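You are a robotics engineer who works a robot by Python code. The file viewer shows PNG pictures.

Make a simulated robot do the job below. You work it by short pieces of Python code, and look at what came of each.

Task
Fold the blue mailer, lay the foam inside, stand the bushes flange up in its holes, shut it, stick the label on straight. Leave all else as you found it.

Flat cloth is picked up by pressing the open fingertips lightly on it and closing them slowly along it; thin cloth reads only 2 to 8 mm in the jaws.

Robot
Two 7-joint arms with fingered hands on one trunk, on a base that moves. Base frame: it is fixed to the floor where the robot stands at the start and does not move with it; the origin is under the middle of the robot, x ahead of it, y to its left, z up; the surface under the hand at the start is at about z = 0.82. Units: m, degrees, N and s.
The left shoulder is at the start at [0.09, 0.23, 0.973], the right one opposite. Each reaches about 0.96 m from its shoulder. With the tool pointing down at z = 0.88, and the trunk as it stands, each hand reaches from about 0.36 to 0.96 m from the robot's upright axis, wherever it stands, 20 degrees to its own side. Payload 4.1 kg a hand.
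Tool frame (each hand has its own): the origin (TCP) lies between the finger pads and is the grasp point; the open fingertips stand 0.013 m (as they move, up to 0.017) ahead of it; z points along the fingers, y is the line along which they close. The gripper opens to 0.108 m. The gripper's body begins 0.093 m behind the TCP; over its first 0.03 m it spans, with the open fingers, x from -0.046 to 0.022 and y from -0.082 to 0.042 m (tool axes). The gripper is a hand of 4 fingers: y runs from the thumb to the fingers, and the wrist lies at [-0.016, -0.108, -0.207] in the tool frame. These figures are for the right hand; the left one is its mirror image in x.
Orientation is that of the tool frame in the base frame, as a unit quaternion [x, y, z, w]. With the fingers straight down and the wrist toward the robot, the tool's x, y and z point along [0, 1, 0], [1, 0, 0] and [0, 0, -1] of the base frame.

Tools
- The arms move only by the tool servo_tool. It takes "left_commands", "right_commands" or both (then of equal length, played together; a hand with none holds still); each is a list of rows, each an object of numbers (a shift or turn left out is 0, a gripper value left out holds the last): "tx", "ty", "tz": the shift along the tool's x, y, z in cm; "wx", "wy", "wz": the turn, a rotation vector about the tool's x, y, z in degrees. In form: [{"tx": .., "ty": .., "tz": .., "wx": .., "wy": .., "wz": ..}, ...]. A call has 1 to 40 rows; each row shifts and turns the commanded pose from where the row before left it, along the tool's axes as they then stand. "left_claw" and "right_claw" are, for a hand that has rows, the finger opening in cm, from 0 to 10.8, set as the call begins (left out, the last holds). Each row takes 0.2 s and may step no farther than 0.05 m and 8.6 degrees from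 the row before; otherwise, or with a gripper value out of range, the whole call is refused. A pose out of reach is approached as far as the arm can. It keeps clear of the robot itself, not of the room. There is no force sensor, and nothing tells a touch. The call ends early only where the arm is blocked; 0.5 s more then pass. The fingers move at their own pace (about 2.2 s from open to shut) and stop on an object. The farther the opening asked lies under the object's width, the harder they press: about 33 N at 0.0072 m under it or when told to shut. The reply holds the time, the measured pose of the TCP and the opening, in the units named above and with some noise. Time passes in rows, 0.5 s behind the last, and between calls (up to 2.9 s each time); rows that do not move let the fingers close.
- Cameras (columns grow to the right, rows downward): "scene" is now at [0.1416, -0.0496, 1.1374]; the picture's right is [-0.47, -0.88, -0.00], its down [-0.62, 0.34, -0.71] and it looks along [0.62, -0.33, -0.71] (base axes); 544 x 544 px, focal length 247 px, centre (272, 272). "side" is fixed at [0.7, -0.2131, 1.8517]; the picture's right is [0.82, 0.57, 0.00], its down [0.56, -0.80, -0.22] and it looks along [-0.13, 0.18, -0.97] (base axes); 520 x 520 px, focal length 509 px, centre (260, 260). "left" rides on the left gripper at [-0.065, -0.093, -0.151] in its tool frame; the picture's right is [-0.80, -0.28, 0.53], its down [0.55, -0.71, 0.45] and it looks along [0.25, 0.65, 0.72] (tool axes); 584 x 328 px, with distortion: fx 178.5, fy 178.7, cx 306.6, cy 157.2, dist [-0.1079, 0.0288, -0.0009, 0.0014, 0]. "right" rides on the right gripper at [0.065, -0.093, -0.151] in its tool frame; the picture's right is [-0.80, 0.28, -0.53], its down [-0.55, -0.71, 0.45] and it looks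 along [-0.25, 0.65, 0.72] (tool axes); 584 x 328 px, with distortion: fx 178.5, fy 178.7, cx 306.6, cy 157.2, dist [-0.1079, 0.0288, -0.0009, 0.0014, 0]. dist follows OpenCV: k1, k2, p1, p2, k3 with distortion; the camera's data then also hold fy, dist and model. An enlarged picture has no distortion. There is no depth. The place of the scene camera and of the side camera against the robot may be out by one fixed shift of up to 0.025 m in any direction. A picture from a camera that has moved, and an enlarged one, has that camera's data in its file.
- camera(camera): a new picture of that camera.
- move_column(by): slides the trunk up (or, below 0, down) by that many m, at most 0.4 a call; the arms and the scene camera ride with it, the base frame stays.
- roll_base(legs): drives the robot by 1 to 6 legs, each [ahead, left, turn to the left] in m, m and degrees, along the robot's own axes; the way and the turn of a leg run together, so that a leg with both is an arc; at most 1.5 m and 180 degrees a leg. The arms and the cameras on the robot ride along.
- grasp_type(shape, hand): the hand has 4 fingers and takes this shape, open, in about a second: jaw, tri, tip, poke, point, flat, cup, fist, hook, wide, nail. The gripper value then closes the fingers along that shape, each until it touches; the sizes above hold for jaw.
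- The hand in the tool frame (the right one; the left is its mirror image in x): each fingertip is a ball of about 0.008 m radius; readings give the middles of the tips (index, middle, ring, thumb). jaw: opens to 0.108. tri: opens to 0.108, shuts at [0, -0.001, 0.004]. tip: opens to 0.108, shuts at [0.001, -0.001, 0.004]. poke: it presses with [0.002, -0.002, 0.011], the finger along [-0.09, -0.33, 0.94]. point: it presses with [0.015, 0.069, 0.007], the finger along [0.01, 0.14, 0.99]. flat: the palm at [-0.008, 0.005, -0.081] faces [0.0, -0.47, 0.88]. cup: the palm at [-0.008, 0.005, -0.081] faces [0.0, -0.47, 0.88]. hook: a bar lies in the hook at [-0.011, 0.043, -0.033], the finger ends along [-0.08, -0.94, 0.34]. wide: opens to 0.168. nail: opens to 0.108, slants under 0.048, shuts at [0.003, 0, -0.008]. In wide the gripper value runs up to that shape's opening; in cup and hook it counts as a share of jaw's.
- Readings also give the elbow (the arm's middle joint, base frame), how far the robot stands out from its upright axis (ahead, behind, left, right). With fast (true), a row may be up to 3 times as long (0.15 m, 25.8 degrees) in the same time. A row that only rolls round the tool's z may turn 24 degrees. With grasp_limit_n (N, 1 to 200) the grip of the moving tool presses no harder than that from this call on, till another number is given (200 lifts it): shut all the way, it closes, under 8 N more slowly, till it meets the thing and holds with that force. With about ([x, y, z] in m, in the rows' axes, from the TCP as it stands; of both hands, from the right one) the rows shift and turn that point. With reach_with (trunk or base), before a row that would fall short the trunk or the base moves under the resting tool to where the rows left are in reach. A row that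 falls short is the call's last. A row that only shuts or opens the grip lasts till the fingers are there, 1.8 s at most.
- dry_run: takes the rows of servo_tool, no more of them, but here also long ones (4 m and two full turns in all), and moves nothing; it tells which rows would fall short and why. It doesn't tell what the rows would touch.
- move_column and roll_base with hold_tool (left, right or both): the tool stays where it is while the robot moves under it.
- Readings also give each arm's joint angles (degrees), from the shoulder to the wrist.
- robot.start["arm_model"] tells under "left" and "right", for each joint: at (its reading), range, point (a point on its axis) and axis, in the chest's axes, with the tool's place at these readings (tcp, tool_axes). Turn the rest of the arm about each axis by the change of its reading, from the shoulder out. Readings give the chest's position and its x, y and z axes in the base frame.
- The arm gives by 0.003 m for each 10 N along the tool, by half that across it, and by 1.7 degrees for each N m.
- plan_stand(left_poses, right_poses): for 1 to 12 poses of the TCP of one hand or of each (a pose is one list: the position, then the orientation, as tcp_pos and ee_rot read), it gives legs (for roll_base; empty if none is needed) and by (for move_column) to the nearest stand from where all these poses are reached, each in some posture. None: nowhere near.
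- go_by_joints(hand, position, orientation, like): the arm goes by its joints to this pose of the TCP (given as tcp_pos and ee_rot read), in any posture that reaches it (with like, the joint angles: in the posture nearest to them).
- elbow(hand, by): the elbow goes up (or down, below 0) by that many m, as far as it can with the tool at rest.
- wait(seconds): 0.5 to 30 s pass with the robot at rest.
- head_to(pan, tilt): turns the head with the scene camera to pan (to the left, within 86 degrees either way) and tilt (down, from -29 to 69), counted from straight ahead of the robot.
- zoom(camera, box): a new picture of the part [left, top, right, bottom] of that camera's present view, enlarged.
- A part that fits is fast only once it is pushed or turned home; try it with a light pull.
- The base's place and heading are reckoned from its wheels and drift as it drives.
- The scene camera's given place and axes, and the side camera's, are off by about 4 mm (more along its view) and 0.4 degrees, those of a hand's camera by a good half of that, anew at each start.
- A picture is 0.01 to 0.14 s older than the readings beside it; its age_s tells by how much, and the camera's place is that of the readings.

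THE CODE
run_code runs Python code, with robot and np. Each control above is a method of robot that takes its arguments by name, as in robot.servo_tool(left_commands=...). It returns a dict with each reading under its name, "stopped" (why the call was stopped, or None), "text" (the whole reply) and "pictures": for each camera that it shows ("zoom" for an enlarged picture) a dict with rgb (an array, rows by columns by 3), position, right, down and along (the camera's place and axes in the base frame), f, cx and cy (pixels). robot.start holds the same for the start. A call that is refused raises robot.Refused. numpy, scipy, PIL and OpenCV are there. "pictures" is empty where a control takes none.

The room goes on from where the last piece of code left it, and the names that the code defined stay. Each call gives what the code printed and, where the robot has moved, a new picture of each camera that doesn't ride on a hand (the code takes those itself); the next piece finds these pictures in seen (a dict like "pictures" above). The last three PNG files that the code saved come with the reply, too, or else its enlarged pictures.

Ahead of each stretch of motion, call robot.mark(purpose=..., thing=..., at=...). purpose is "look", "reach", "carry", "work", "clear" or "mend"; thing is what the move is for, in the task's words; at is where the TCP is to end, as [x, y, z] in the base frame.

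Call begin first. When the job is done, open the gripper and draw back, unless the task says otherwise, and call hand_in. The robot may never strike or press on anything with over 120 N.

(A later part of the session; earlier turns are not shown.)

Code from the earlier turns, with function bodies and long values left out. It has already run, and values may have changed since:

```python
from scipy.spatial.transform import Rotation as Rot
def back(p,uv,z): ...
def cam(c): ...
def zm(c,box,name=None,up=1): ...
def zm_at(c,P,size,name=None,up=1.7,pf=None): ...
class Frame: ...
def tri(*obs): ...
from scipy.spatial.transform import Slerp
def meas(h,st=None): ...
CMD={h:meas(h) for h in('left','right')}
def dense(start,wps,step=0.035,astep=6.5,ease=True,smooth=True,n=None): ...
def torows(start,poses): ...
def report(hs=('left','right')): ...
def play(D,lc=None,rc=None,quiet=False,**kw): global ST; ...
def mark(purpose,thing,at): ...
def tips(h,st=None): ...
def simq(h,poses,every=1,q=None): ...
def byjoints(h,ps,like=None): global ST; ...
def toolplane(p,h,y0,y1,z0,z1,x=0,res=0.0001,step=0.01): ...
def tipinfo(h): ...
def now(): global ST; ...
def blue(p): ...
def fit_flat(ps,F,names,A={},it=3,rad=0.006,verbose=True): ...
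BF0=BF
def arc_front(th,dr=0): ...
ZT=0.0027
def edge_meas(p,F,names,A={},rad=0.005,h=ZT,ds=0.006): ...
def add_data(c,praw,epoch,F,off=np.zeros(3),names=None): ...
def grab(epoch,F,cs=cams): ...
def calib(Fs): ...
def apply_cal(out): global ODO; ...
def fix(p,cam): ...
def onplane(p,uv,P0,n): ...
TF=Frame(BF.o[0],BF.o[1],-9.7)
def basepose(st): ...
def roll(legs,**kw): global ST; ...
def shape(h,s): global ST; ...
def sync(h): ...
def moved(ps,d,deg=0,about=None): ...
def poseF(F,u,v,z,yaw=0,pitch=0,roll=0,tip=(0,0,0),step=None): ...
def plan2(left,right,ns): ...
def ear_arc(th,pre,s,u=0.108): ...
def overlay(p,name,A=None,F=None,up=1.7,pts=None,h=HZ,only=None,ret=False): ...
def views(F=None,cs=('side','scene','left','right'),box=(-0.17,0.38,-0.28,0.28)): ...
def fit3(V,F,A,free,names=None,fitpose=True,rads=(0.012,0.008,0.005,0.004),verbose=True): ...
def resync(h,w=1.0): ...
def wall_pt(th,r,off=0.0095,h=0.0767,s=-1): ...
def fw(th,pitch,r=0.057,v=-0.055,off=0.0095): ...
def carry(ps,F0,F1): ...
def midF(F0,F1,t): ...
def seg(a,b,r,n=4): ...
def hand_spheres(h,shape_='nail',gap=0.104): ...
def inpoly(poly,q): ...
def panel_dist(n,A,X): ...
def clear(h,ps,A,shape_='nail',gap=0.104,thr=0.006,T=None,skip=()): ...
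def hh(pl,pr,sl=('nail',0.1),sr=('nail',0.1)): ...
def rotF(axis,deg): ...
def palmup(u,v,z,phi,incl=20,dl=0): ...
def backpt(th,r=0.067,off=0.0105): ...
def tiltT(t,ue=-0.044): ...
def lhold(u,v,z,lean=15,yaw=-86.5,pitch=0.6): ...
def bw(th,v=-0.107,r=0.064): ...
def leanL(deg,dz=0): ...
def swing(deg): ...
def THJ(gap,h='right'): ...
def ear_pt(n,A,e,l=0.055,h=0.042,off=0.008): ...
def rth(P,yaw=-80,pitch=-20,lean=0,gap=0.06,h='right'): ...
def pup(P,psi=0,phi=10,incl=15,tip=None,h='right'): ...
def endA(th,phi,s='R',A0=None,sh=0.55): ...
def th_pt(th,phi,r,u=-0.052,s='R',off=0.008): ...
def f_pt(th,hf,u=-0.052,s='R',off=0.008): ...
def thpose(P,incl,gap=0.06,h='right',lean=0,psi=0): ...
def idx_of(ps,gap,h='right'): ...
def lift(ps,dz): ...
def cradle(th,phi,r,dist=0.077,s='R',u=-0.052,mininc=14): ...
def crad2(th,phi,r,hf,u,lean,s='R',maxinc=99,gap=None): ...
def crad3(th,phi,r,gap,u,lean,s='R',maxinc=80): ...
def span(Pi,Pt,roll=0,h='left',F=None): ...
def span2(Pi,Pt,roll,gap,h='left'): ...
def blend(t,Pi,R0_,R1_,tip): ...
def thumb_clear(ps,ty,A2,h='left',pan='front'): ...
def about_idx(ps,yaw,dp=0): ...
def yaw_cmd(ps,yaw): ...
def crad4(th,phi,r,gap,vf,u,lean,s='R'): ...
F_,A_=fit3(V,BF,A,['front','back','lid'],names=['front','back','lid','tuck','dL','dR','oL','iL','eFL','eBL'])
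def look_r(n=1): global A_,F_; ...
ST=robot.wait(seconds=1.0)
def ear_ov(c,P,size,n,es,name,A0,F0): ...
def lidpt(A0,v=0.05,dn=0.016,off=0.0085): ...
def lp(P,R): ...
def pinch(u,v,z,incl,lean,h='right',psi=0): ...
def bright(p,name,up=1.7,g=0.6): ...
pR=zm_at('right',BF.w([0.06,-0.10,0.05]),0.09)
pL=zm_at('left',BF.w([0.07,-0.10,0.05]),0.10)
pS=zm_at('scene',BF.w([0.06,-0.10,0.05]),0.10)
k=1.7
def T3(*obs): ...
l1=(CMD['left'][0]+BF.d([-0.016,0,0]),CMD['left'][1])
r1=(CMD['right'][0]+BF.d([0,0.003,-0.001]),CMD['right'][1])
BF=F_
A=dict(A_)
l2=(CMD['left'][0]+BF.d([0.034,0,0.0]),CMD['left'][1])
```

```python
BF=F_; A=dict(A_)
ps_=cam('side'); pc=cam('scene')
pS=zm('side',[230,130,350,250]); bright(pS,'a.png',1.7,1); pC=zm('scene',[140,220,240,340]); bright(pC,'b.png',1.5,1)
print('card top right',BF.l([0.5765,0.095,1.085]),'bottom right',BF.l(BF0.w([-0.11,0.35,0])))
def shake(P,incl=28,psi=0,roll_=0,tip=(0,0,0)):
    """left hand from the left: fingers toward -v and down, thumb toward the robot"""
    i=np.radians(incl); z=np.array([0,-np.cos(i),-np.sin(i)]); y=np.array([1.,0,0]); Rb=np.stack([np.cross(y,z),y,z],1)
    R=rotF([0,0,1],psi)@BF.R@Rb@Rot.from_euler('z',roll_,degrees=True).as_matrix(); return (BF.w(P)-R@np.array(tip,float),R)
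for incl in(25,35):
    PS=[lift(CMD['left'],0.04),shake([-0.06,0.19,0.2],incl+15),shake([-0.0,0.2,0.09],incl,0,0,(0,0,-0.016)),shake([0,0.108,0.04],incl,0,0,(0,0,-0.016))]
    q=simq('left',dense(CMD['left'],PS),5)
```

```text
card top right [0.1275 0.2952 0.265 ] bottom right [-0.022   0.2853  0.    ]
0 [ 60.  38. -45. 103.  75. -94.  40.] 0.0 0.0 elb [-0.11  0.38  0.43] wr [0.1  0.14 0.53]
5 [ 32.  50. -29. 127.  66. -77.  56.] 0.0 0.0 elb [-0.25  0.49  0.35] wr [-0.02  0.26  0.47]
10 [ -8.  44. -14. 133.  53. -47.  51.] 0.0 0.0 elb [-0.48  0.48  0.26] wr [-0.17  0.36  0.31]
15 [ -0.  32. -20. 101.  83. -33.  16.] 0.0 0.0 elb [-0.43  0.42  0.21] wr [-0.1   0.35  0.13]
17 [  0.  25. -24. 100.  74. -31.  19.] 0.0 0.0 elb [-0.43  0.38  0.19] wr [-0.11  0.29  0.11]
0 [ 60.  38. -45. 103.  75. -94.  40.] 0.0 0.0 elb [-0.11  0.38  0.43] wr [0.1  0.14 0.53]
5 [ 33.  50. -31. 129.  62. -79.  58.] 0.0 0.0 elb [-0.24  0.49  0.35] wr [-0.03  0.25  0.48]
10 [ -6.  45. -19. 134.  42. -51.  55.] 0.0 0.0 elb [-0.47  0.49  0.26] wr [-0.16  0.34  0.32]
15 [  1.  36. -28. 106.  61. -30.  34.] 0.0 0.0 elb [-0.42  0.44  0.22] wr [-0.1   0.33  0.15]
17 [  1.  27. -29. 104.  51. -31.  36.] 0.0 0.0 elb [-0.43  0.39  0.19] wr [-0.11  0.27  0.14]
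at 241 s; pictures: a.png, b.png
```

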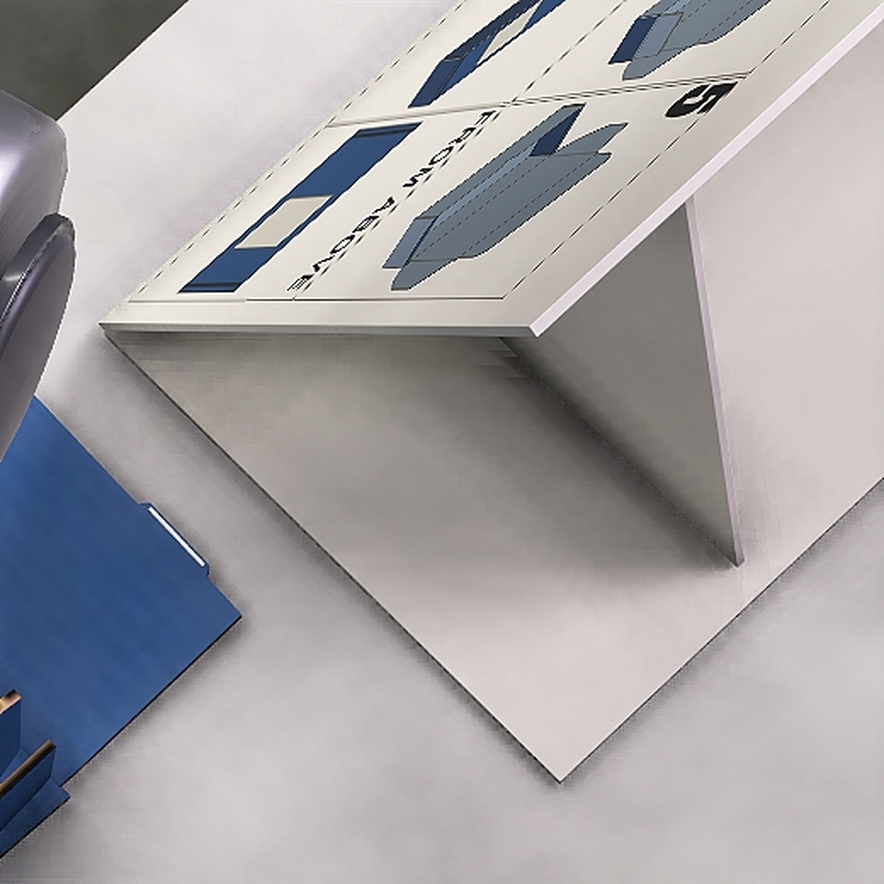

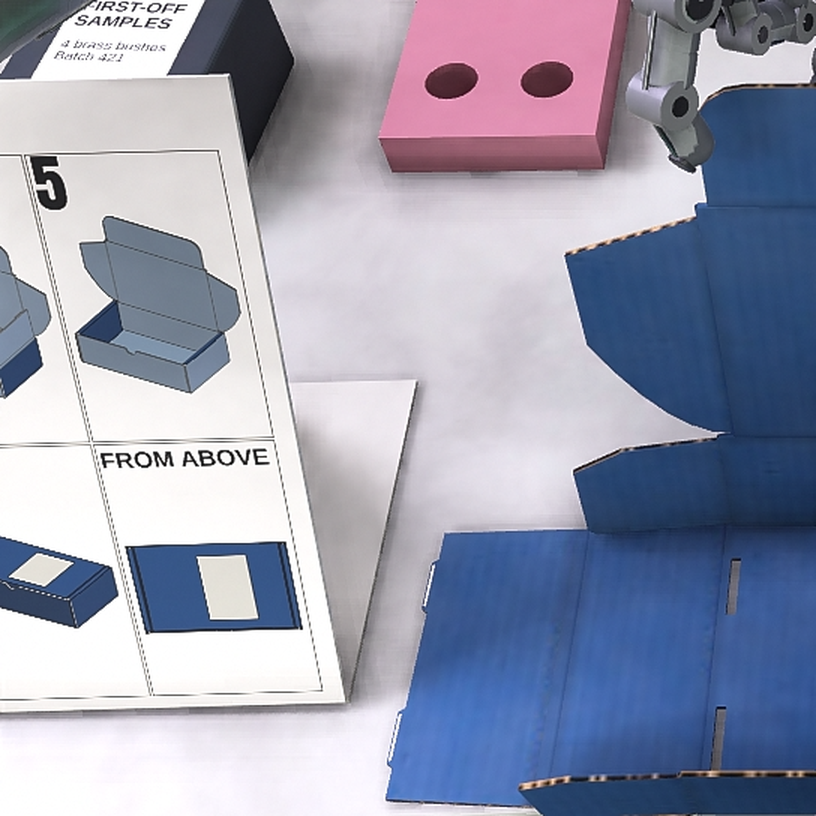

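```python
k=1.7
Xb=tri((pS,np.array([100,325])/1.7),(pC,np.array([346,702])/1.5)); Xt=tri((pS,np.array([532,330])/1.7),(pC,np.array([230,76])/1.5)); print(TF.l(Xb[0]),Xb[1],TF.l(Xt[0]),Xt[1])
CB,CT=TF.l(Xb[0]),TF.l(Xt[0])
def card_d(Xw):
    X=TF.l(Xw); a=CT-CB; a[1]=0; L=np.linalg.norm(a); a/=L; v0=min(CB[1],CT[1]); q=X-CB; s=np.clip(q@a,0,L); C=CB+s[:,None]*a; C[:,1]=np.clip(X[:,1],v0,v0+0.5); return np.linalg.norm(X-C,axis=1)-0.004
def cardclear(h,ps,shape_='jaw',gap=0.1):
    S=np.vstack(list(hand_spheres(h,shape_,gap).values())); return round((card_d(S[:,:3]@ps[1].T+ps[0])-S[:,3]).min()*1000)
o=TF.l(BF.o); print('origin in TF',o,'bush',TF.l(np.array([0.3122,-0.470,0.82])))
o1=TF.w([-0.146,o[1]-0.08,0]); F1=Frame(o1[0],o1[1],-6.8)
rs=lift(CMD['right'],0.003)
WR=[rs,carry(rs,BF,midF(BF,F1,0.5)),carry(rs,BF,F1)]
BFs=BF; BF=F1; SB=shake([-0.10,0.21,0.15],30,0,0,(0,0,-0.016)); Lm=shake([-0.05,0.17,0.30],52,8,0,(0,0,-0.016)); BF=BFs
Lm=(Lm[0],Slerp([0,1],Rot.from_matrix([CMD['left'][1],SB[1]]))(0.5).as_matrix())
WL=[(CMD['left'][0]+BF.d([0.018,0,0.045]),CMD['left'][1]),Lm,SB]
D=plan2(WL,WR,[2,7,7])
for i,(pl,pr) in enumerate(zip(D['left'],D['right'])):
    print(i,BF.l(pl[0]).round(3),clear('left',pl,{**A,'back':82,'lid':-3},'nail',0.062,0.012),'card',cardclear('left',pl,'nail',0.062),'hh',hh(pl,pr,('nail',0.06),('jaw',0.045)))
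q=simq('left',D['left'],5); q=simq('right',D['right'],5)
print(robot.dry_run(right_commands=torows(CMD['right'],D['right']),left_commands=torows(CMD['left'],D['left']))['text'][:300])
```

```text
[-0.1211  0.3563  0.0039] [0.0003 0.0003] [0.0284 0.352  0.2647] [0.0009 0.0009]
origin in TF [-0.1147  0.0625  0.    ] bush [-0.1365 -0.2512  0.    ]
0 [0.094 0.076 0.313] [('index', 'tuck', 6)] card 202 hh 158
1 [0.099 0.076 0.328] [] card 207 hh 170
2 [0.09  0.075 0.327] [] card 204 hh 163
3 [0.066 0.074 0.324] [] card 202 hh 149
4 [0.032 0.072 0.319] [] card 202 hh 129
5 [-0.006  0.071  0.312] [] card 202 hh 111
6 [-0.042  0.07   0.305] [] card 208 hh 100
7 [-0.073  0.07   0.296] [] card 217 hh 95
8 [-0.092  0.073  0.287] [] card 221 hh 93
9 [-0.104  0.076  0.276] [] card 220 hh 94
10 [-0.114  0.08   0.261] [] card 218 hh 96
11 [-0.124  0.083  0.242] [] card 214 hh 101
12 [-0.133  0.088  0.22 ] [] card 208 hh 109
13 [-0.139  0.092  0.196] [] card 200 hh 121
14 [-0.144  0.097  0.17 ] [] card 190 hh 136
15 [-0.147  0.103  0.142] [] card 178 hh 155
0 [ 61.  37. -45. 100.  76. -94.  39.] 0.0 0.0 elb [-0.11  0.38  0.44] wr [0.12 0.14 0.54]
5 [ 43.  44. -36. 128.  68. -86.  61.] 0.0 0.0 elb [-0.19  0.45  0.37] wr [-0.02  0.19  0.51]
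10 [   6.   -7.   -0.  142.   39. -113.   32.] 20.2 5.0 elb [-0.39  0.18  0.17] wr [-0.15  0.25  0.4 ]
15 [-23. -21.   9. 138.  46. -84.   7.] 0.0 0.0 elb [-0.56  0.09  0.2 ] wr [-0.27  0.28  0.23]
0 [  14.    6.  -56.   93.  -26. -112.  151.] 0.0 0.0 elb [-0.34 -0.26  0.17] wr [-0.13 -0.    0.22]
5 [  13.    9.  -56.   97.  -26. -111.  149.] 0.0 0.0 elb [-0.35 -0.28  0.17] wr [-0.14 -0.03  0.22]
10 [  11.   14.  -55.  102.  -25. -109.  147.] 0.0 0.0 elb [-0.36 -0.32  0.17] wr [-0.15 -0.06  0.22]
15 [   9.   19.  -54.  106.  -24. -106.  145.] 0.0 0.0 elb [-0.38 -0.35  0.18] wr [-0.16 -0.1   0.22]
every row is in reach
left fingertips at the last pose, as now bent (base frame): [[0.304, -0.036, 0.962], [0.268, 0.017, 0.98], [0.266, 0.033, 0.968], [0.226, -0.023, 0.959]]
right fingertips at the last pose, as now bent (base frame): [[0.318, -0.366, 0.856], [0.301, -0.365, 0.847], [0.284, -0.362
at 241 s; pictures: scene, side
```

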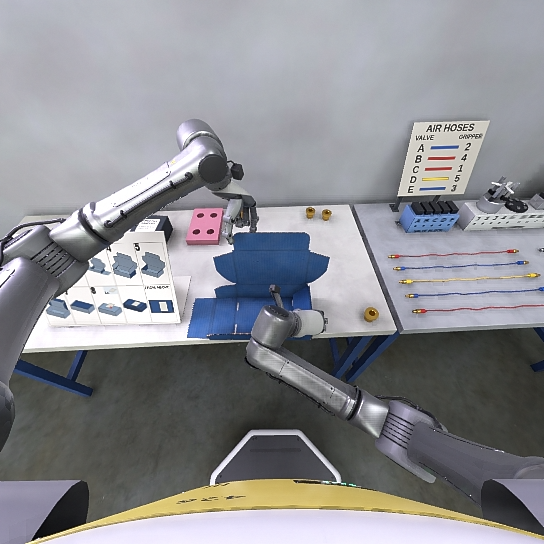

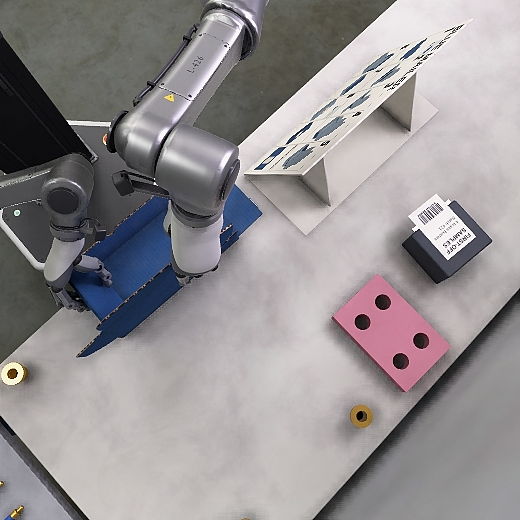

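```python
BFs=BF; BF=F1; SB=shake([-0.012,0.235,0.085],28,0,0,(0,0,-0.016)); Lm0=BF.w([0.03,0.215,0.28]); BF=BFs
Lm=(Lm0,Slerp([0,1],Rot.from_matrix([CMD['left'][1],SB[1]]))(0.5).as_matrix())
WL=[(CMD['left'][0]+BF.d([0.018,0,0.045]),CMD['left'][1]),Lm,SB]
D=plan2(WL,WR,[2,7,7])
ts=np.concatenate([[0,0],np.arange(1,15)/14])
for i,(pl,pr) in enumerate(zip(D['left'],D['right'])):
    BF=midF(BFs,F1,ts[i]); c=clear('left',pl,{**A,'back':82,'lid':-3},'nail',0.062,0.02); P=BF.l(pl[0]).round(3); BF=BFs
    print(i,P,c,'card',cardclear('left',pl,'nail',0.062),'hh',hh(pl,pr,('nail',0.06),('jaw',0.045)))
print('wide card',cardclear('left',SB,'jaw',0.168))
q=simq('left',D['left'],3)
print(robot.dry_run(right_commands=torows(CMD['right'],D['right']),left_commands=torows(CMD['left'],D['left']))['text'][:100])
```

```text
0 [0.093 0.075 0.313] [('index', 'tuck', 7)] card 203 hh 158
1 [0.099 0.076 0.328] [] card 207 hh 170
2 [0.096 0.084 0.327] [] card 201 hh 167
3 [0.084 0.098 0.323] [] card 188 hh 164
4 [0.067 0.115 0.317] [] card 175 hh 160
5 [0.047 0.133 0.31 ] [] card 157 hh 158
6 [0.028 0.151 0.301] [] card 142 hh 160
7 [0.012 0.166 0.291] [] card 134 hh 164
8 [0.003 0.176 0.28 ] [] card 130 hh 165
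9 [-0.002  0.183  0.266] [] card 127 hh 164
10 [-0.006  0.19   0.245] [] card 122 hh 162
11 [-0.01   0.197  0.219] [] card 115 hh 164
12 [-0.013  0.203  0.188] [] card 106 hh 169
13 [-0.014  0.209  0.154] [] card 95 hh 180
14 [-0.014  0.215  0.117] [] card 82 hh 196
15 [-0.012  0.221  0.077] [] card 68 hh 218
wide card 68
0 [ 61.  37. -45. 100.  76. -94.  39.] 0.0 0.0 elb [-0.11  0.38  0.43] wr [0.12 0.14 0.54]
3 [ 55.  42. -39. 108.  75. -90.  45.] 0.0 0.0 elb [-0.13  0.41  0.42] wr [0.09 0.18 0.54]
6 [ 36.  49. -29. 126.  70. -80.  55.] 0.0 0.0 elb [-0.23  0.48  0.36] wr [-0.01  0.25  0.49]
9 [ 17.  49. -23. 135.  60. -68.  59.] 0.0 0.0 elb [-0.33  0.5   0.3 ] wr [-0.08  0.3   0.43]
12 [ -2.  40. -21. 132.  48. -51.  55.] 0.0 0.0 elb [-0.44  0.47  0.24] wr [-0.14  0.31  0.31]
15 [-12.  32. -24. 117.  52. -27.  41.] 0.0 0.0 elb [-0.51  0.42  0.21] wr [-0.19  0.31  0.16]
every row is in reach
left fingertips at the last pose, as now bent (base frame): [[0.394, -0.022, 0
at 241 s; pictures: scene, side
```

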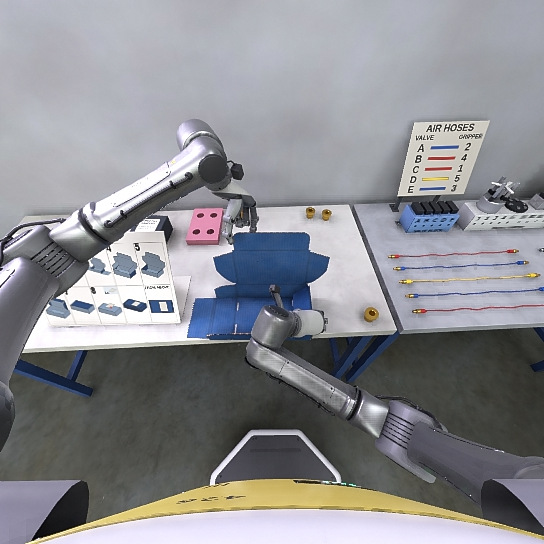

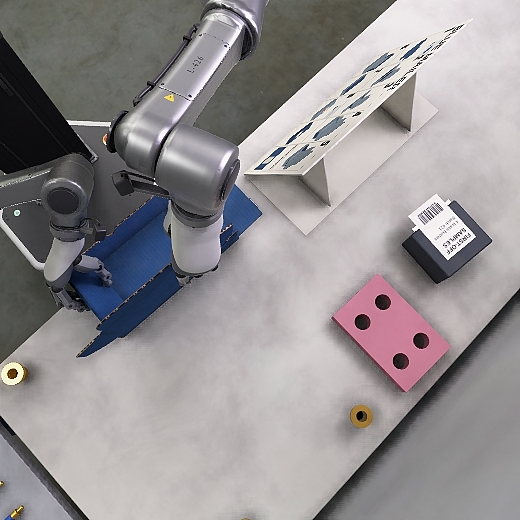

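```python
Dl=plan2(WL,None,[2,7,7])['left']; Dr=plan2(None,WR,[2,4,3])['right']
mark('carry','mailer',WR[-1][0])
play({'left':Dl[:9],'right':Dr})
BF=F1; A.update(back=82,lid=-3); tipinfo('right'); look_r(); overlay(zm_at('scene',BF.w([0.03,0.03,0.08]),0.55),'c.png',A_,F_,h=ZT)
```

```text
t 243.2 rows 9
left BF [-0.0202  0.1352  0.2818] err mm [-0.6 -0.1  1.8] deg [ 0.1 -0.2  0. ] gap 0.0624 nail q [22.8, 51.8, -24.7, 133.8, 64.3, -70.3, 59.1] elbow [-0.3   0.51  0.33]
right BF [-0.0368 -0.185   0.0382] err mm [-1.9  0.7  0.7] deg [ 0.5  0.3 -0. ] gap 0.0439 jaw q [4.7, 14.7, -49.0, 104.8, -29.8, -103.0, 139.2] elbow [-0.4  -0.33  0.17]
right [[0.0088, 0.0255, 0.0031], [-0.0095, 0.028, 0.0034], [-0.0026, -0.0317, 0.0029]]
   BF [[-0.0114, -0.1273, 0.0383], [-0.0274, -0.1294, 0.0292], [-0.0218, -0.07, 0.0361]]
pose [ 0.3429 -0.2369] -7.84 vs BF [0.0006 0.0012] mad 0.53 {'front': (np.float64(83.6), 41), 'back': (np.float64(82.7), 63), 'lid': (np.float64(-0.4), 3)}
at 243 s; pictures: scene, side, a.png, b.png, c.png
```

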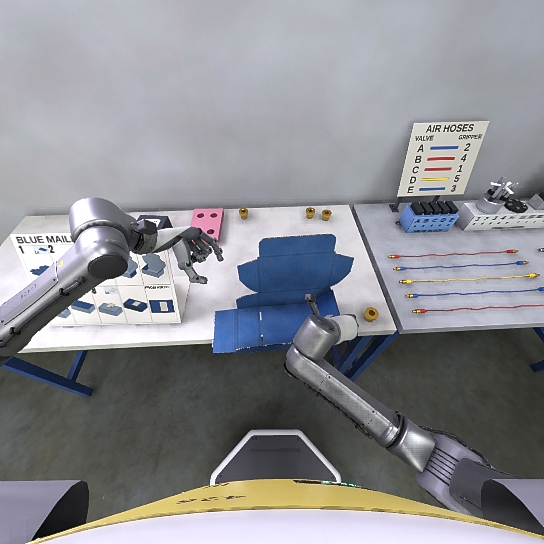

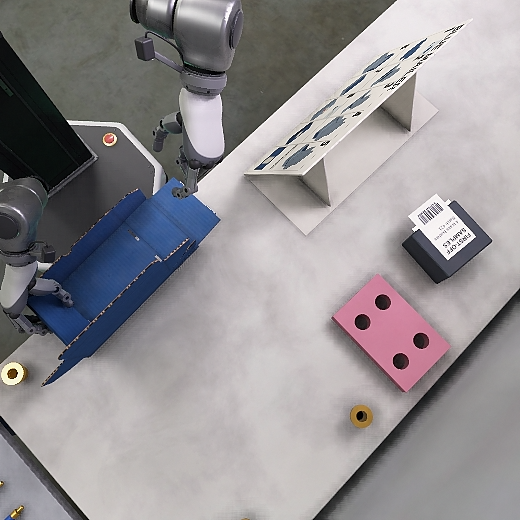

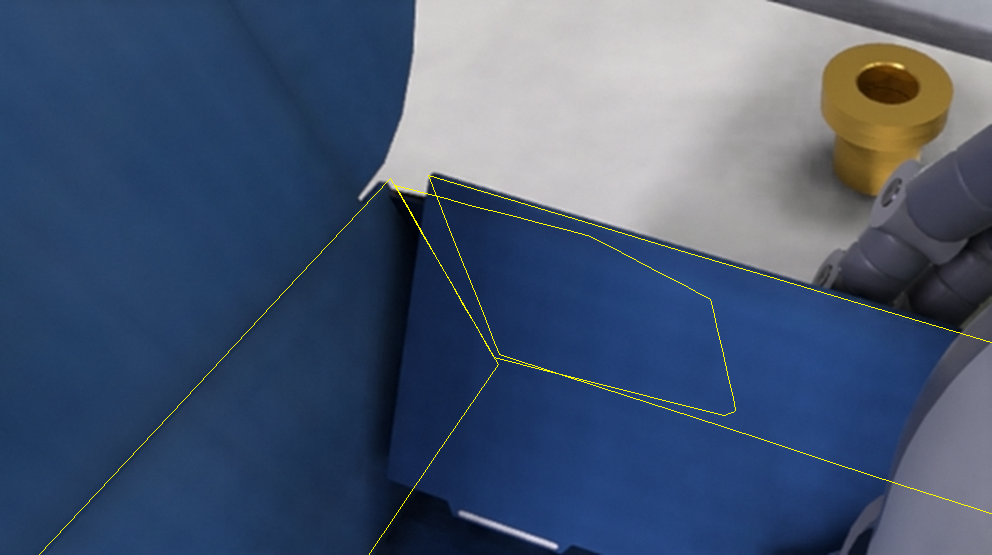

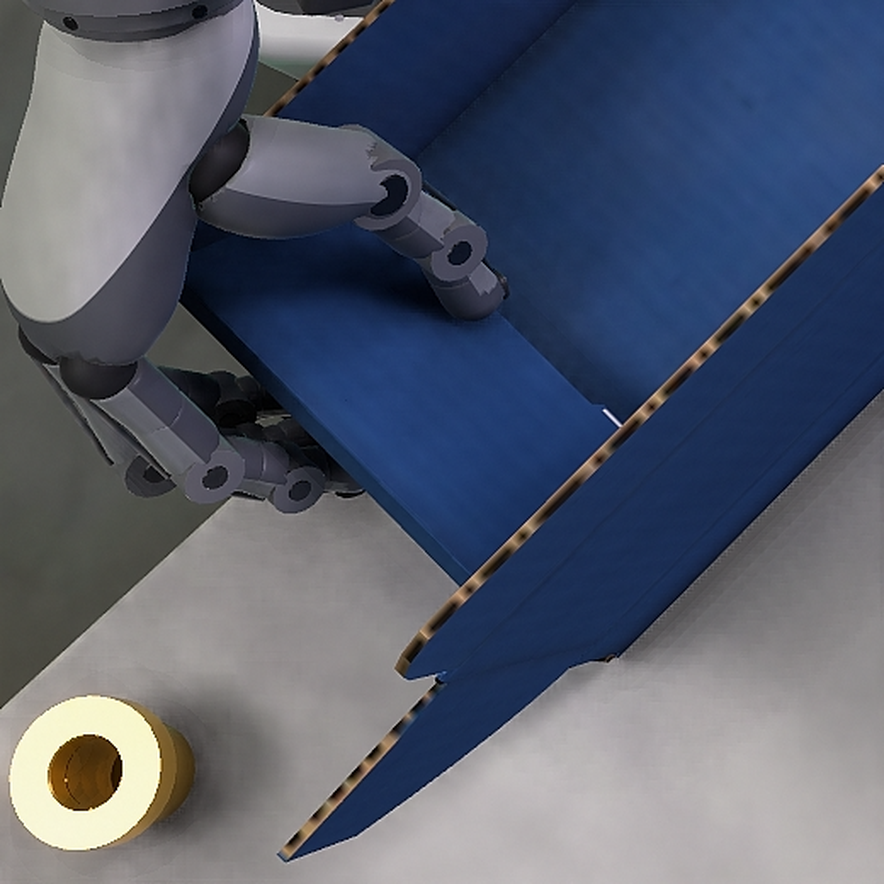

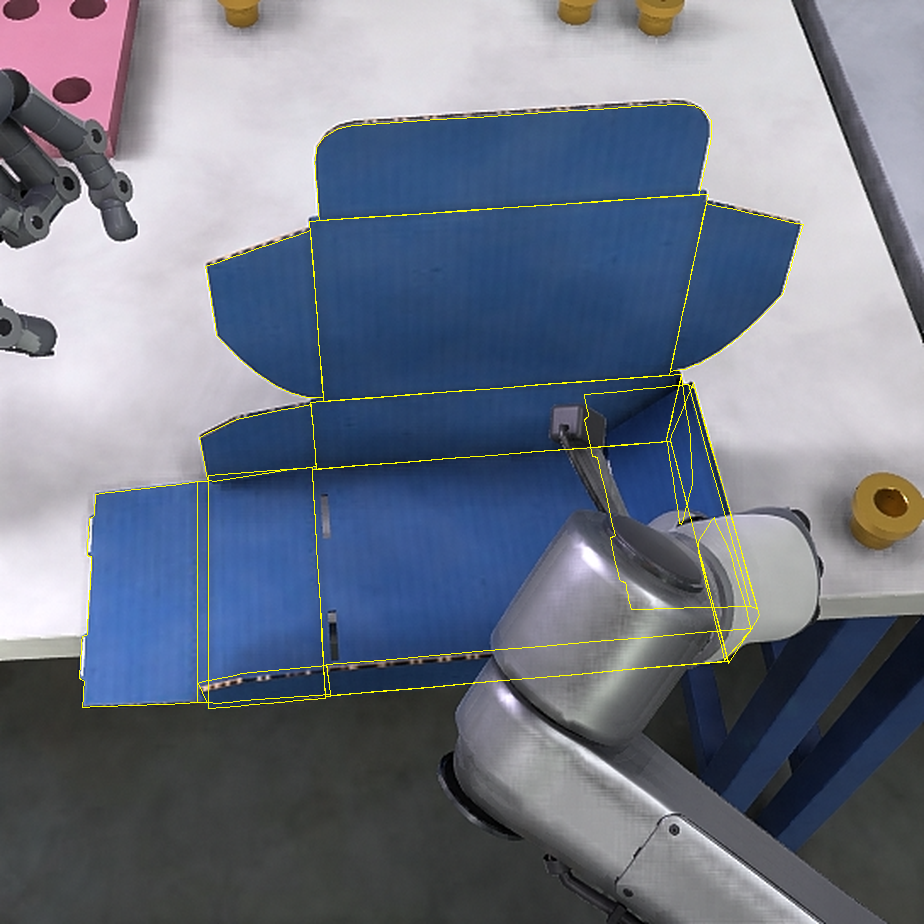

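```python
BF=F_; A=dict(A_)
mark('reach','mailer: front and back walls',Dl[-1][0])
play({'left':Dl[9:]})
shape('left','wide'); print(ST['left_fingertips']); report(['left'])
V=views(box=(-0.15,0.2,-0.2,0.28)); F_,A_=fit3(V,BF,A,['front','back','lid','eFL','eBL'],names=['front','back','lid','tuck','dL','dR','oL','iL','eFL','eBL'])
pS=zm_at('side',BF.w([-0.01,0.24,0.08]),0.3); pC=zm_at('scene',BF.w([-0.01,0.24,0.08]),0.3); pLh=cam('left')
overlay(pS,'a.png',A_,F_,h=ZT,pts=tips('left')); overlay(pC,'b.png',A_,F_,h=ZT,pts=tips('left')); overlay(pLh,'c.png',A_,F_,h=ZT,pts=tips('left'))
```

```text
t 245.3 rows 7
left BF [-0.0169  0.2155  0.0785] err mm [-0.4 -3.9  1. ] deg [-0.1  0.   0.2] gap 0.0624 nail q [-11.3, 33.6, -26.2, 117.0, 50.7, -25.0, 43.3] elbow [-0.44  0.54  0.22]
None wide 0.1566 [[-0.008, 0.0899, -0.0185], [0.0091, 0.0875, -0.0172], [0.0273, 0.0854, -0.018], [0.0096, -0.085, -0.01]]
[[-0.008, 0.0899, -0.0185], [0.0091, 0.0875, -0.0172], [0.0273, 0.0854, -0.018], [0.0096, -0.085, -0.01]]
left BF [-0.0172  0.2152  0.0786] err mm [-0.6 -4.2  1.1] deg [0.1 0.  0.2] gap 0.1566 wide q [-11.3, 33.5, -26.2, 117.1, 50.5, -25.1, 43.3] elbow [-0.44  0.54  0.22]
pose [ 0.3435 -0.2367] -7.81 vs BF [0.0005 0.0002] mad 0.44 {'front': (np.float64(83.4), 41), 'back': (np.float64(82.6), 2), 'lid': (np.float64(-0.2), 4), 'eFL': (np.float64(-0.5), 32), 'eBL': (np.float64(6.7), 46)}
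at 246 s; pictures: scene, side, a.png, b.png, c.png
```

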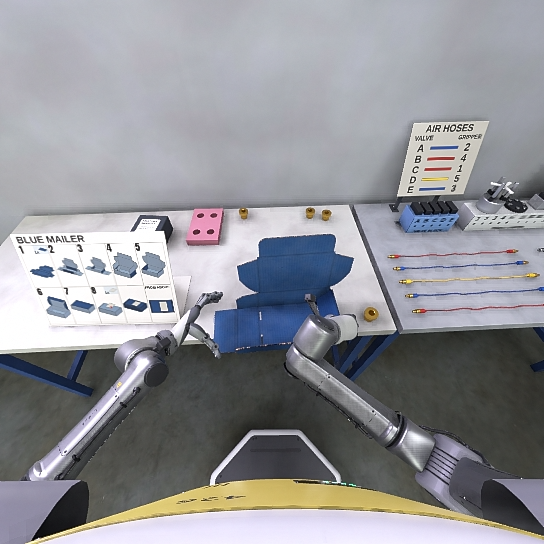

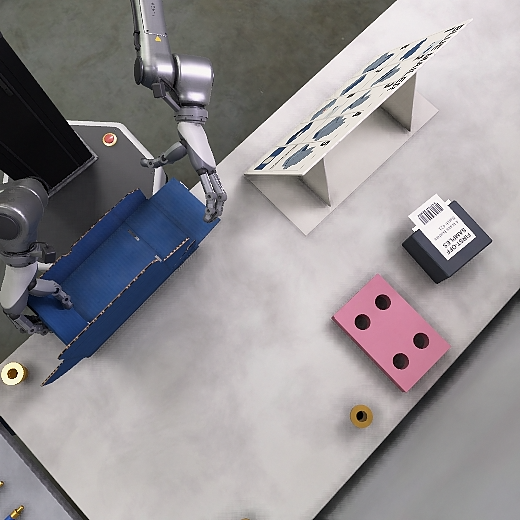

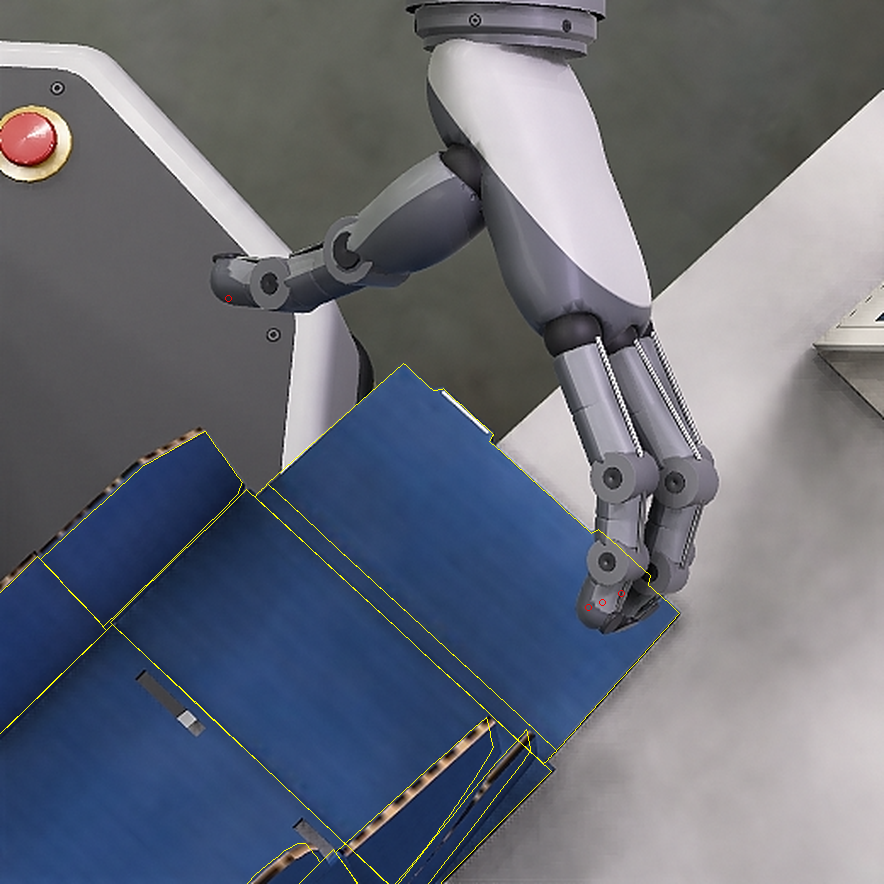

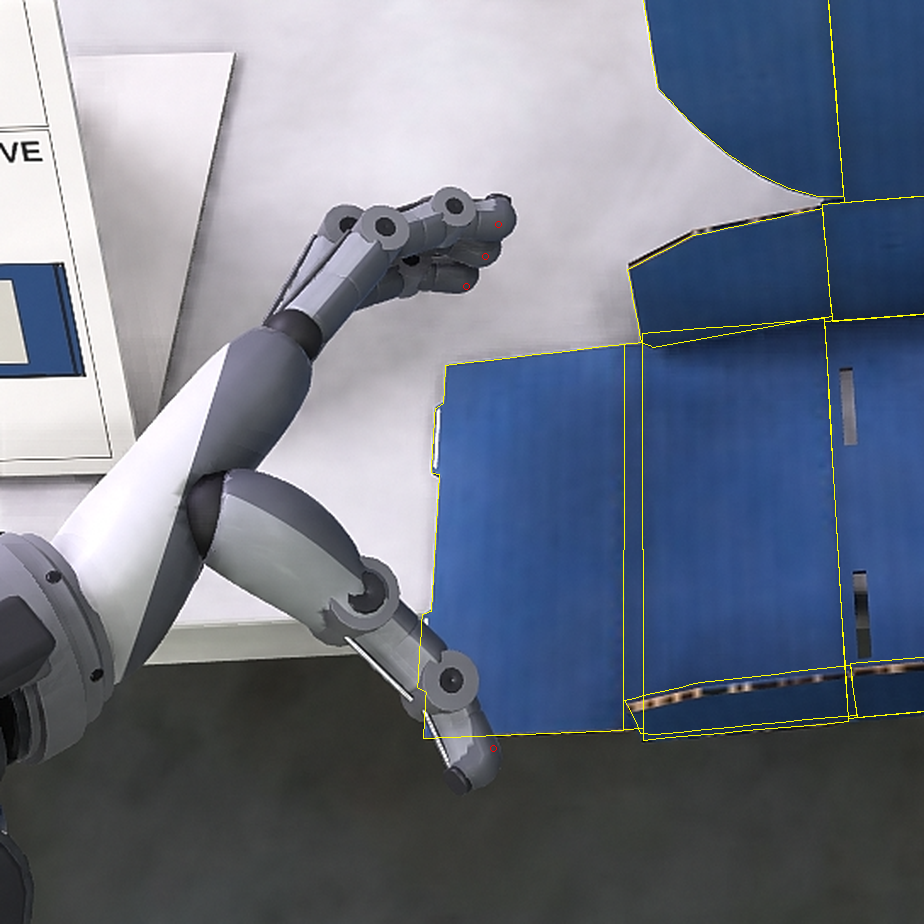

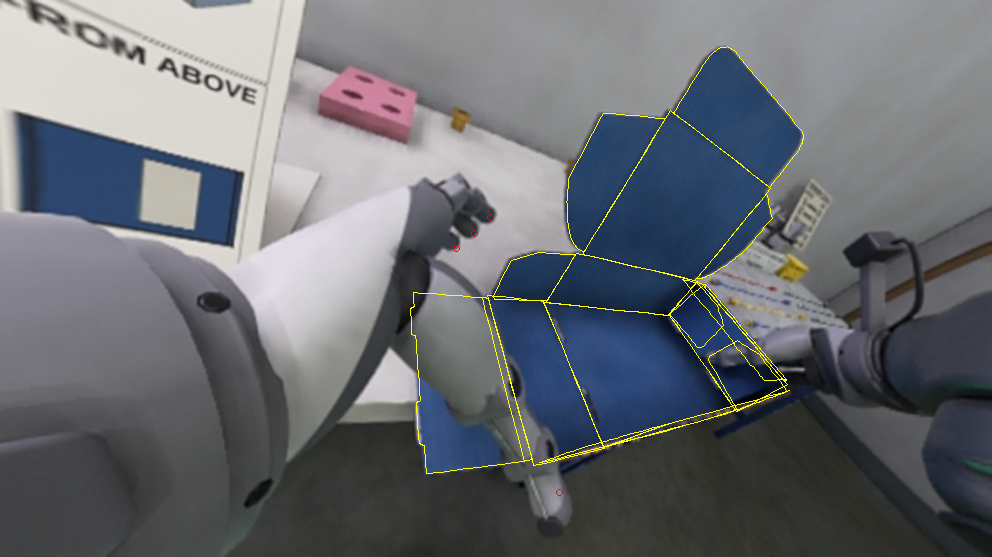

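```python
BF=F_; A=dict(A_)
Pm,Rm_=meas('left')
def TT(a,b):
    X,e=tri((pS,np.array(a)/1.7),(pC,np.array(b)/1.7)); return ((X-Pm)@Rm_).round(4),e
print('thumb tip',TT((232,281),(472,762))); print('thumb IP',TT((269,284),(450,680))); print('thumb MP',TT((346,247),(366,592))); print('thumb base',TT((462,163),(207,500)))
print('idx tip',TT((598,608),(498,217))); print('idx DIP',TT((608,562),(455,206))); print('idx PIP',TT((613,476),(385,227))); print('idx MCP',TT((573,335),(291,333)))
print(BF.l(Pm),[round(TF.l(BF.w([0,v,0]))[0]+0.18,4) for v in(-0.12,0,0.12,0.26)])
```

```text
thumb tip (array([ 0.0122, -0.0886, -0.0152]), array([0.0003, 0.0003]))
thumb IP (array([-0.002 , -0.0698, -0.0276]), array([0.0001, 0.0001]))
thumb MP (array([-0.0119, -0.0494, -0.0577]), array([0.0007, 0.0007]))
thumb base (array([-0.0181, -0.029 , -0.107 ]), array([0.0005, 0.0005]))
idx tip (array([-0.0083,  0.0925, -0.0196]), array([0.0009, 0.0009]))
idx DIP (array([-0.0162,  0.0885, -0.0368]), array([0.0006, 0.0006]))
idx PIP (array([-0.0187,  0.0738, -0.0607]), array([0.0007, 0.0007]))
idx MCP (array([-0.0125,  0.0331, -0.0862]), array([0.0005, 0.0005]))
[-0.0176  0.2149  0.0786] [np.float64(0.039), np.float64(0.035), np.float64(0.0311), np.float64(0.0265)]
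at 246 s; pictures: none, as the robot has not moved
```

```python
_hs=hand_spheres
def hand_spheres(h,shape_='nail',gap=0.104):
    if shape_!='wide': return _hs(h,shape_,gap)
    S=_hs(h,'jaw',0.108); sx=1 if h=='left' else -1
    def fin(x,xm,dy): return seg((x,0.0925+dy,-0.0196),(x,0.0885+dy,-0.037),0.008,3)+seg((x,0.0885+dy,-0.037),(x,0.074+dy,-0.061),0.009,3)+seg((x,0.074+dy,-0.061),(xm,0.033,-0.086),0.009)
    for k_,v in dict(index=fin(-0.008,-0.009,0),middle=fin(0.009,0.011,-0.002),ring=fin(0.027,0.031,-0.004),thumb=seg((0.011,-0.090,-0.015),(0.008,-0.070,-0.0276),0.009,4)+seg((0.008,-0.070,-0.0276),(0,-0.049,-0.058),0.011)+seg((0,-0.049,-0.058),(-0.008,-0.029,-0.107),0.015)).items():
        v=np.array(v,float); v[:,0]*=sx; S[k_]=v
    return S
IW=np.array([-0.008,0.0925,-0.0196]); TW=np.array([0.011,-0.090,-0.015])
E1=shake([0.095,0.215,0.060],27,-12,0,IW); E2=shake([0.093,0.168,0.053],26,-14,0,IW); E3=shake([0.054,0.160,0.053],26,-12,0,IW); E4=shake([0.052,0.157,0.053],26,3,0,IW)
for nm,ps,e in(('E1',E1,7),('E2',E2,7),('E3',E3,42),('E4',E4,45)):
    print(nm,'thumb',BF.l(ps[0]+ps[1]@TW).round(3),clear('left',ps,{**A,'eBL':e},'wide',0.168,0.010),cardclear('left',ps,'wide'))
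IJ=np.array([-0.009,0.039,0.004]); TJ=THJ(0.062,'left')
for vv in(0.158,0.13,0.11,0.100,0.095,0.09):
    ps=shake([0.039,vv,0.053],26,0,0,IJ); out=[]
    for n in('eBL','eFL'):
        S=np.vstack([v for k_,v in hand_spheres('left','jaw',0.062).items()]); X=BF.l(S[:,:3]@ps[1].T+ps[0])
        es=np.arange(150,0,-1.0); out.append(next((e for e in es if (panel_dist(n,{**A,n:e},X)-S[:,3]).min()<0),None))
    print(vv,out,'thumb',BF.l(ps[0]+ps[1]@TJ).round(3),clear('left',ps,{**A,'eBL':out[0],'eFL':out[1]},'jaw',0.062,0.008),hh(ps,meas('right'),('jaw',0.062),('jaw',0.045)))
```

```text
E1 thumb [-0.083  0.257  0.041] [] 34
E2 thumb [-0.083  0.216  0.034] [('index', 'eBL', 5), ('middle', 'eBL', 8)] 63
E3 thumb [-0.124  0.202  0.034] [('index', 'eBL', -4), ('middle', 'eBL', 2), ('ring', 'eBL', 9)] 96
E4 thumb [-0.13   0.152  0.034] [('index', 'eBL', -5), ('middle', 'eBL', 0), ('ring', 'eBL', 5), ('thumb', 'eFL', -6)] 128
0.158 [np.float64(58.0), np.float64(51.0)] thumb [-0.039  0.164  0.043] [('index', 'eBL', 0), ('thumb', 'eFL', -1)] 204
0.13 [np.float64(88.0), np.float64(79.0)] thumb [-0.039  0.136  0.043] [('index', 'eBL', 0), ('thumb', 'eFL', 0)] 186
0.11 [np.float64(114.0), np.float64(106.0)] thumb [-0.039  0.116  0.043] [('index', 'eBL', 0), ('middle', 'eBL', 7), ('thumb', 'eFL', -1)] 171
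0.1 [np.float64(125.0), np.float64(119.0)] thumb [-0.039  0.106  0.043] [('index', 'eBL', 0), ('middle', 'eBL', 5), ('thumb', 'eFL', -1)] 161
0.095 [np.float64(130.0), np.float64(125.0)] thumb [-0.039  0.101  0.043] [('index', 'eBL', 0), ('middle', 'eBL', 5), ('thumb', 'eFL', 0)] 156
0.09 [np.float64(134.0), np.float64(130.0)] thumb [-0.039  0.096  0.043] [('index', 'eBL', 0), ('middle', 'eBL', 4), ('thumb', 'eFL', 0)] 151
at 246 s; pictures: none, as the robot has not moved
```

```python
E4=shake([0.050,0.157,0.053],26,-3,0,IW); print('thumb',BF.l(E4[0]+E4[1]@TW).round(3),clear('left',E4,{**A,'eBL':45},'wide',0.168,0.010))
D=plan2([E1,E2,E3,E4],None,[3,2,2,2])
for ps in D['left'][:5]: print(clear('left',ps,A,'wide',0.168,0.006),cardclear('left',ps,'wide'))
mark('work','mailer: left ears',E4[0])
play(D)
tipinfo('left')
zm_at('scene',BF.w([-0.01,0.14,0.05]),0.3,'a.png'); zm_at('side',BF.w([-0.01,0.14,0.05]),0.3,'b.png')
```

```text
thumb [-0.132  0.171  0.034] [('index', 'eBL', -6), ('middle', 'eBL', -1), ('ring', 'eBL', 5), ('thumb', 'eFL', 1)]
[] 50
[] 39
[] 34
[] 47
[('index', 'eBL', 5)] 63
t 248.7 rows 9
left BF [-0.0446  0.1474  0.0373] err mm [-1.5 -0.3  0.1] deg [ 0.3 -0.  -0.1] gap 0.1681 wide q [-9.0, 29.4, -35.0, 111.1, 50.2, -19.9, 39.6] elbow [-0.43  0.51  0.2 ]
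left [[-0.0093, 0.0922, -0.0194], [0.0099, 0.0924, -0.0192], [0.01, -0.0905, -0.0155]]
   BF [[0.0483, 0.1556, 0.0539], [0.0489, 0.1638, 0.0365], [-0.1339, 0.1708, 0.0354]]
at 249 s; pictures: scene, side, a.png, b.png
```

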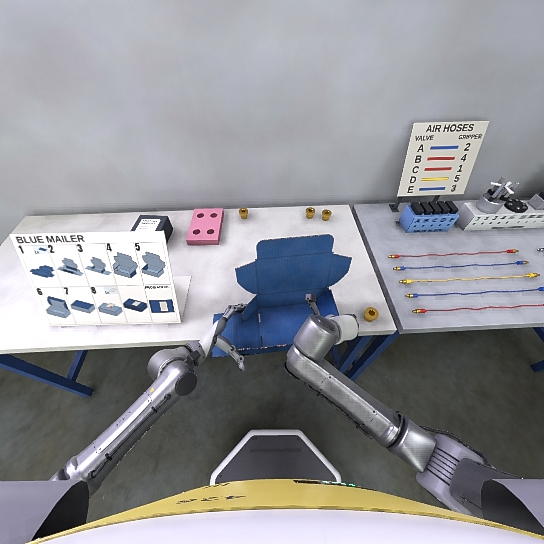

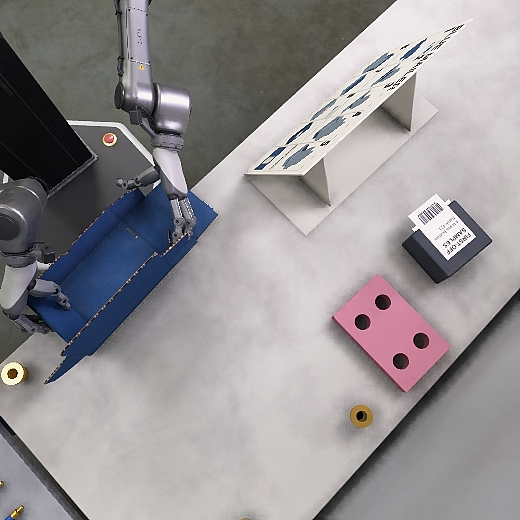

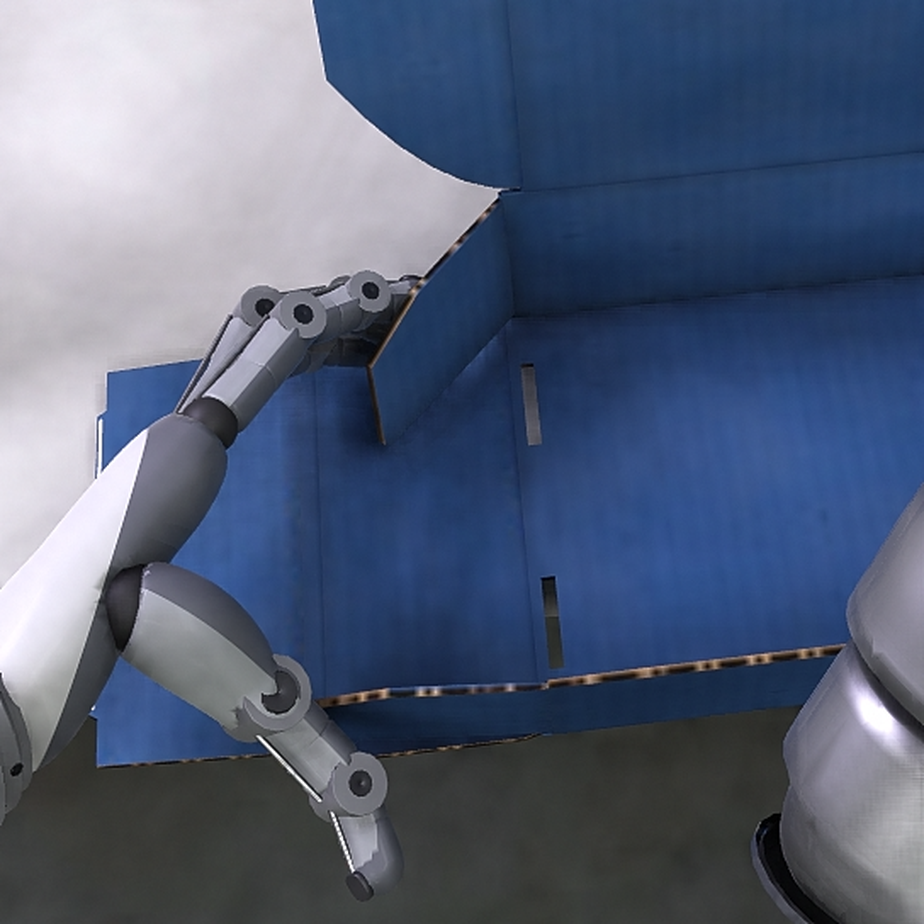

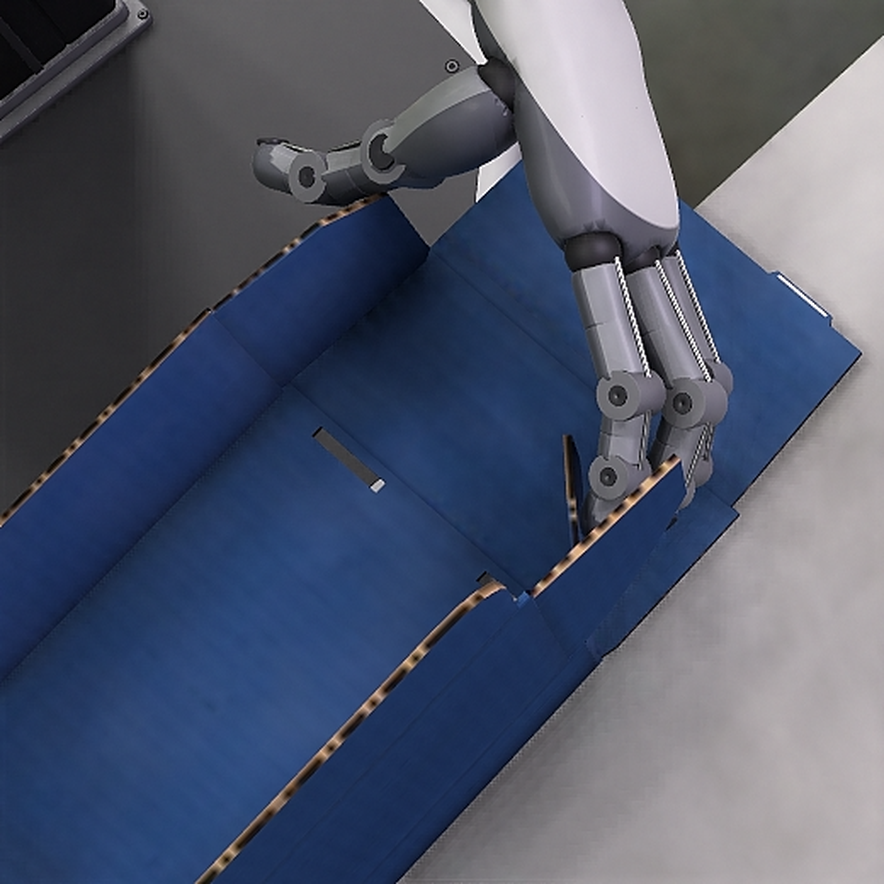

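```python
A['eBL']=45
V=views(box=(-0.15,0.2,-0.2,0.28)); F_,A_=fit3(V,BF,A,['front','back','lid'],names=['front','back','lid','tuck','dL','dR','oL','iL'])
F0=BF; BF=F_; A=dict(A_)
Fm=midF(F_,F0,0.4); BF=Fm
r0=(CMD['left'][0]+BF.d([0.004,0.014,0.004]),CMD['left'][1])
C1=shake([0.039,0.162,0.053],26,0,0,IJ); C2=shake([0.039,0.13,0.053],26,2,0,IJ); C3=shake([0.039,0.099,0.053],26,3,0,IJ)
BF=F_
D=plan2([r0,C1,C2,C3],None,[1,5,2,3])
mark('work','mailer: left ears',C3[0])
play(D,lc=6.2)
tipinfo('left'); report(['right'])
zm_at('scene',BF.w([-0.01,0.10,0.05]),0.3,'a.png'); zm_at('side',BF.w([-0.01,0.10,0.05]),0.3,'b.png')
```

```text
pose [ 0.3406 -0.2337] -5.99 vs BF [-0.0033  0.0026] mad 0.5 {'front': (np.float64(83.5), 40), 'back': (np.float64(83.4), 6), 'lid': (np.float64(-1.1), 5)}
t 251.6 rows 11
left BF [0.0005 0.1093 0.0465] err mm [-1.8  6.  -0.2] deg [0.3 0.3 0.1] gap 0.1474 wide q [-9.8, 15.0, -29.1, 108.5, 35.4, -26.3, 44.6] elbow [-0.42  0.44  0.17]
left [[-0.0079, 0.0801, -0.0097], [0.01, 0.0761, -0.0048], [0.0097, -0.0797, -0.01]]
   BF [[0.0804, 0.1173, 0.0579], [0.0763, 0.1207, 0.0397], [-0.0796, 0.1198, 0.0422]]
right BF [-0.0185 -0.1131  0.0372] err mm [-0.2 -6.5 -0.3] deg [-0.2  0.3  0.2] gap 0.0258 jaw q [4.8, 14.9, -48.7, 104.5, -29.9, -103.1, 139.2] elbow [-0.4  -0.21  0.17]
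at 253 s; pictures: scene, side, a.png, b.png
```

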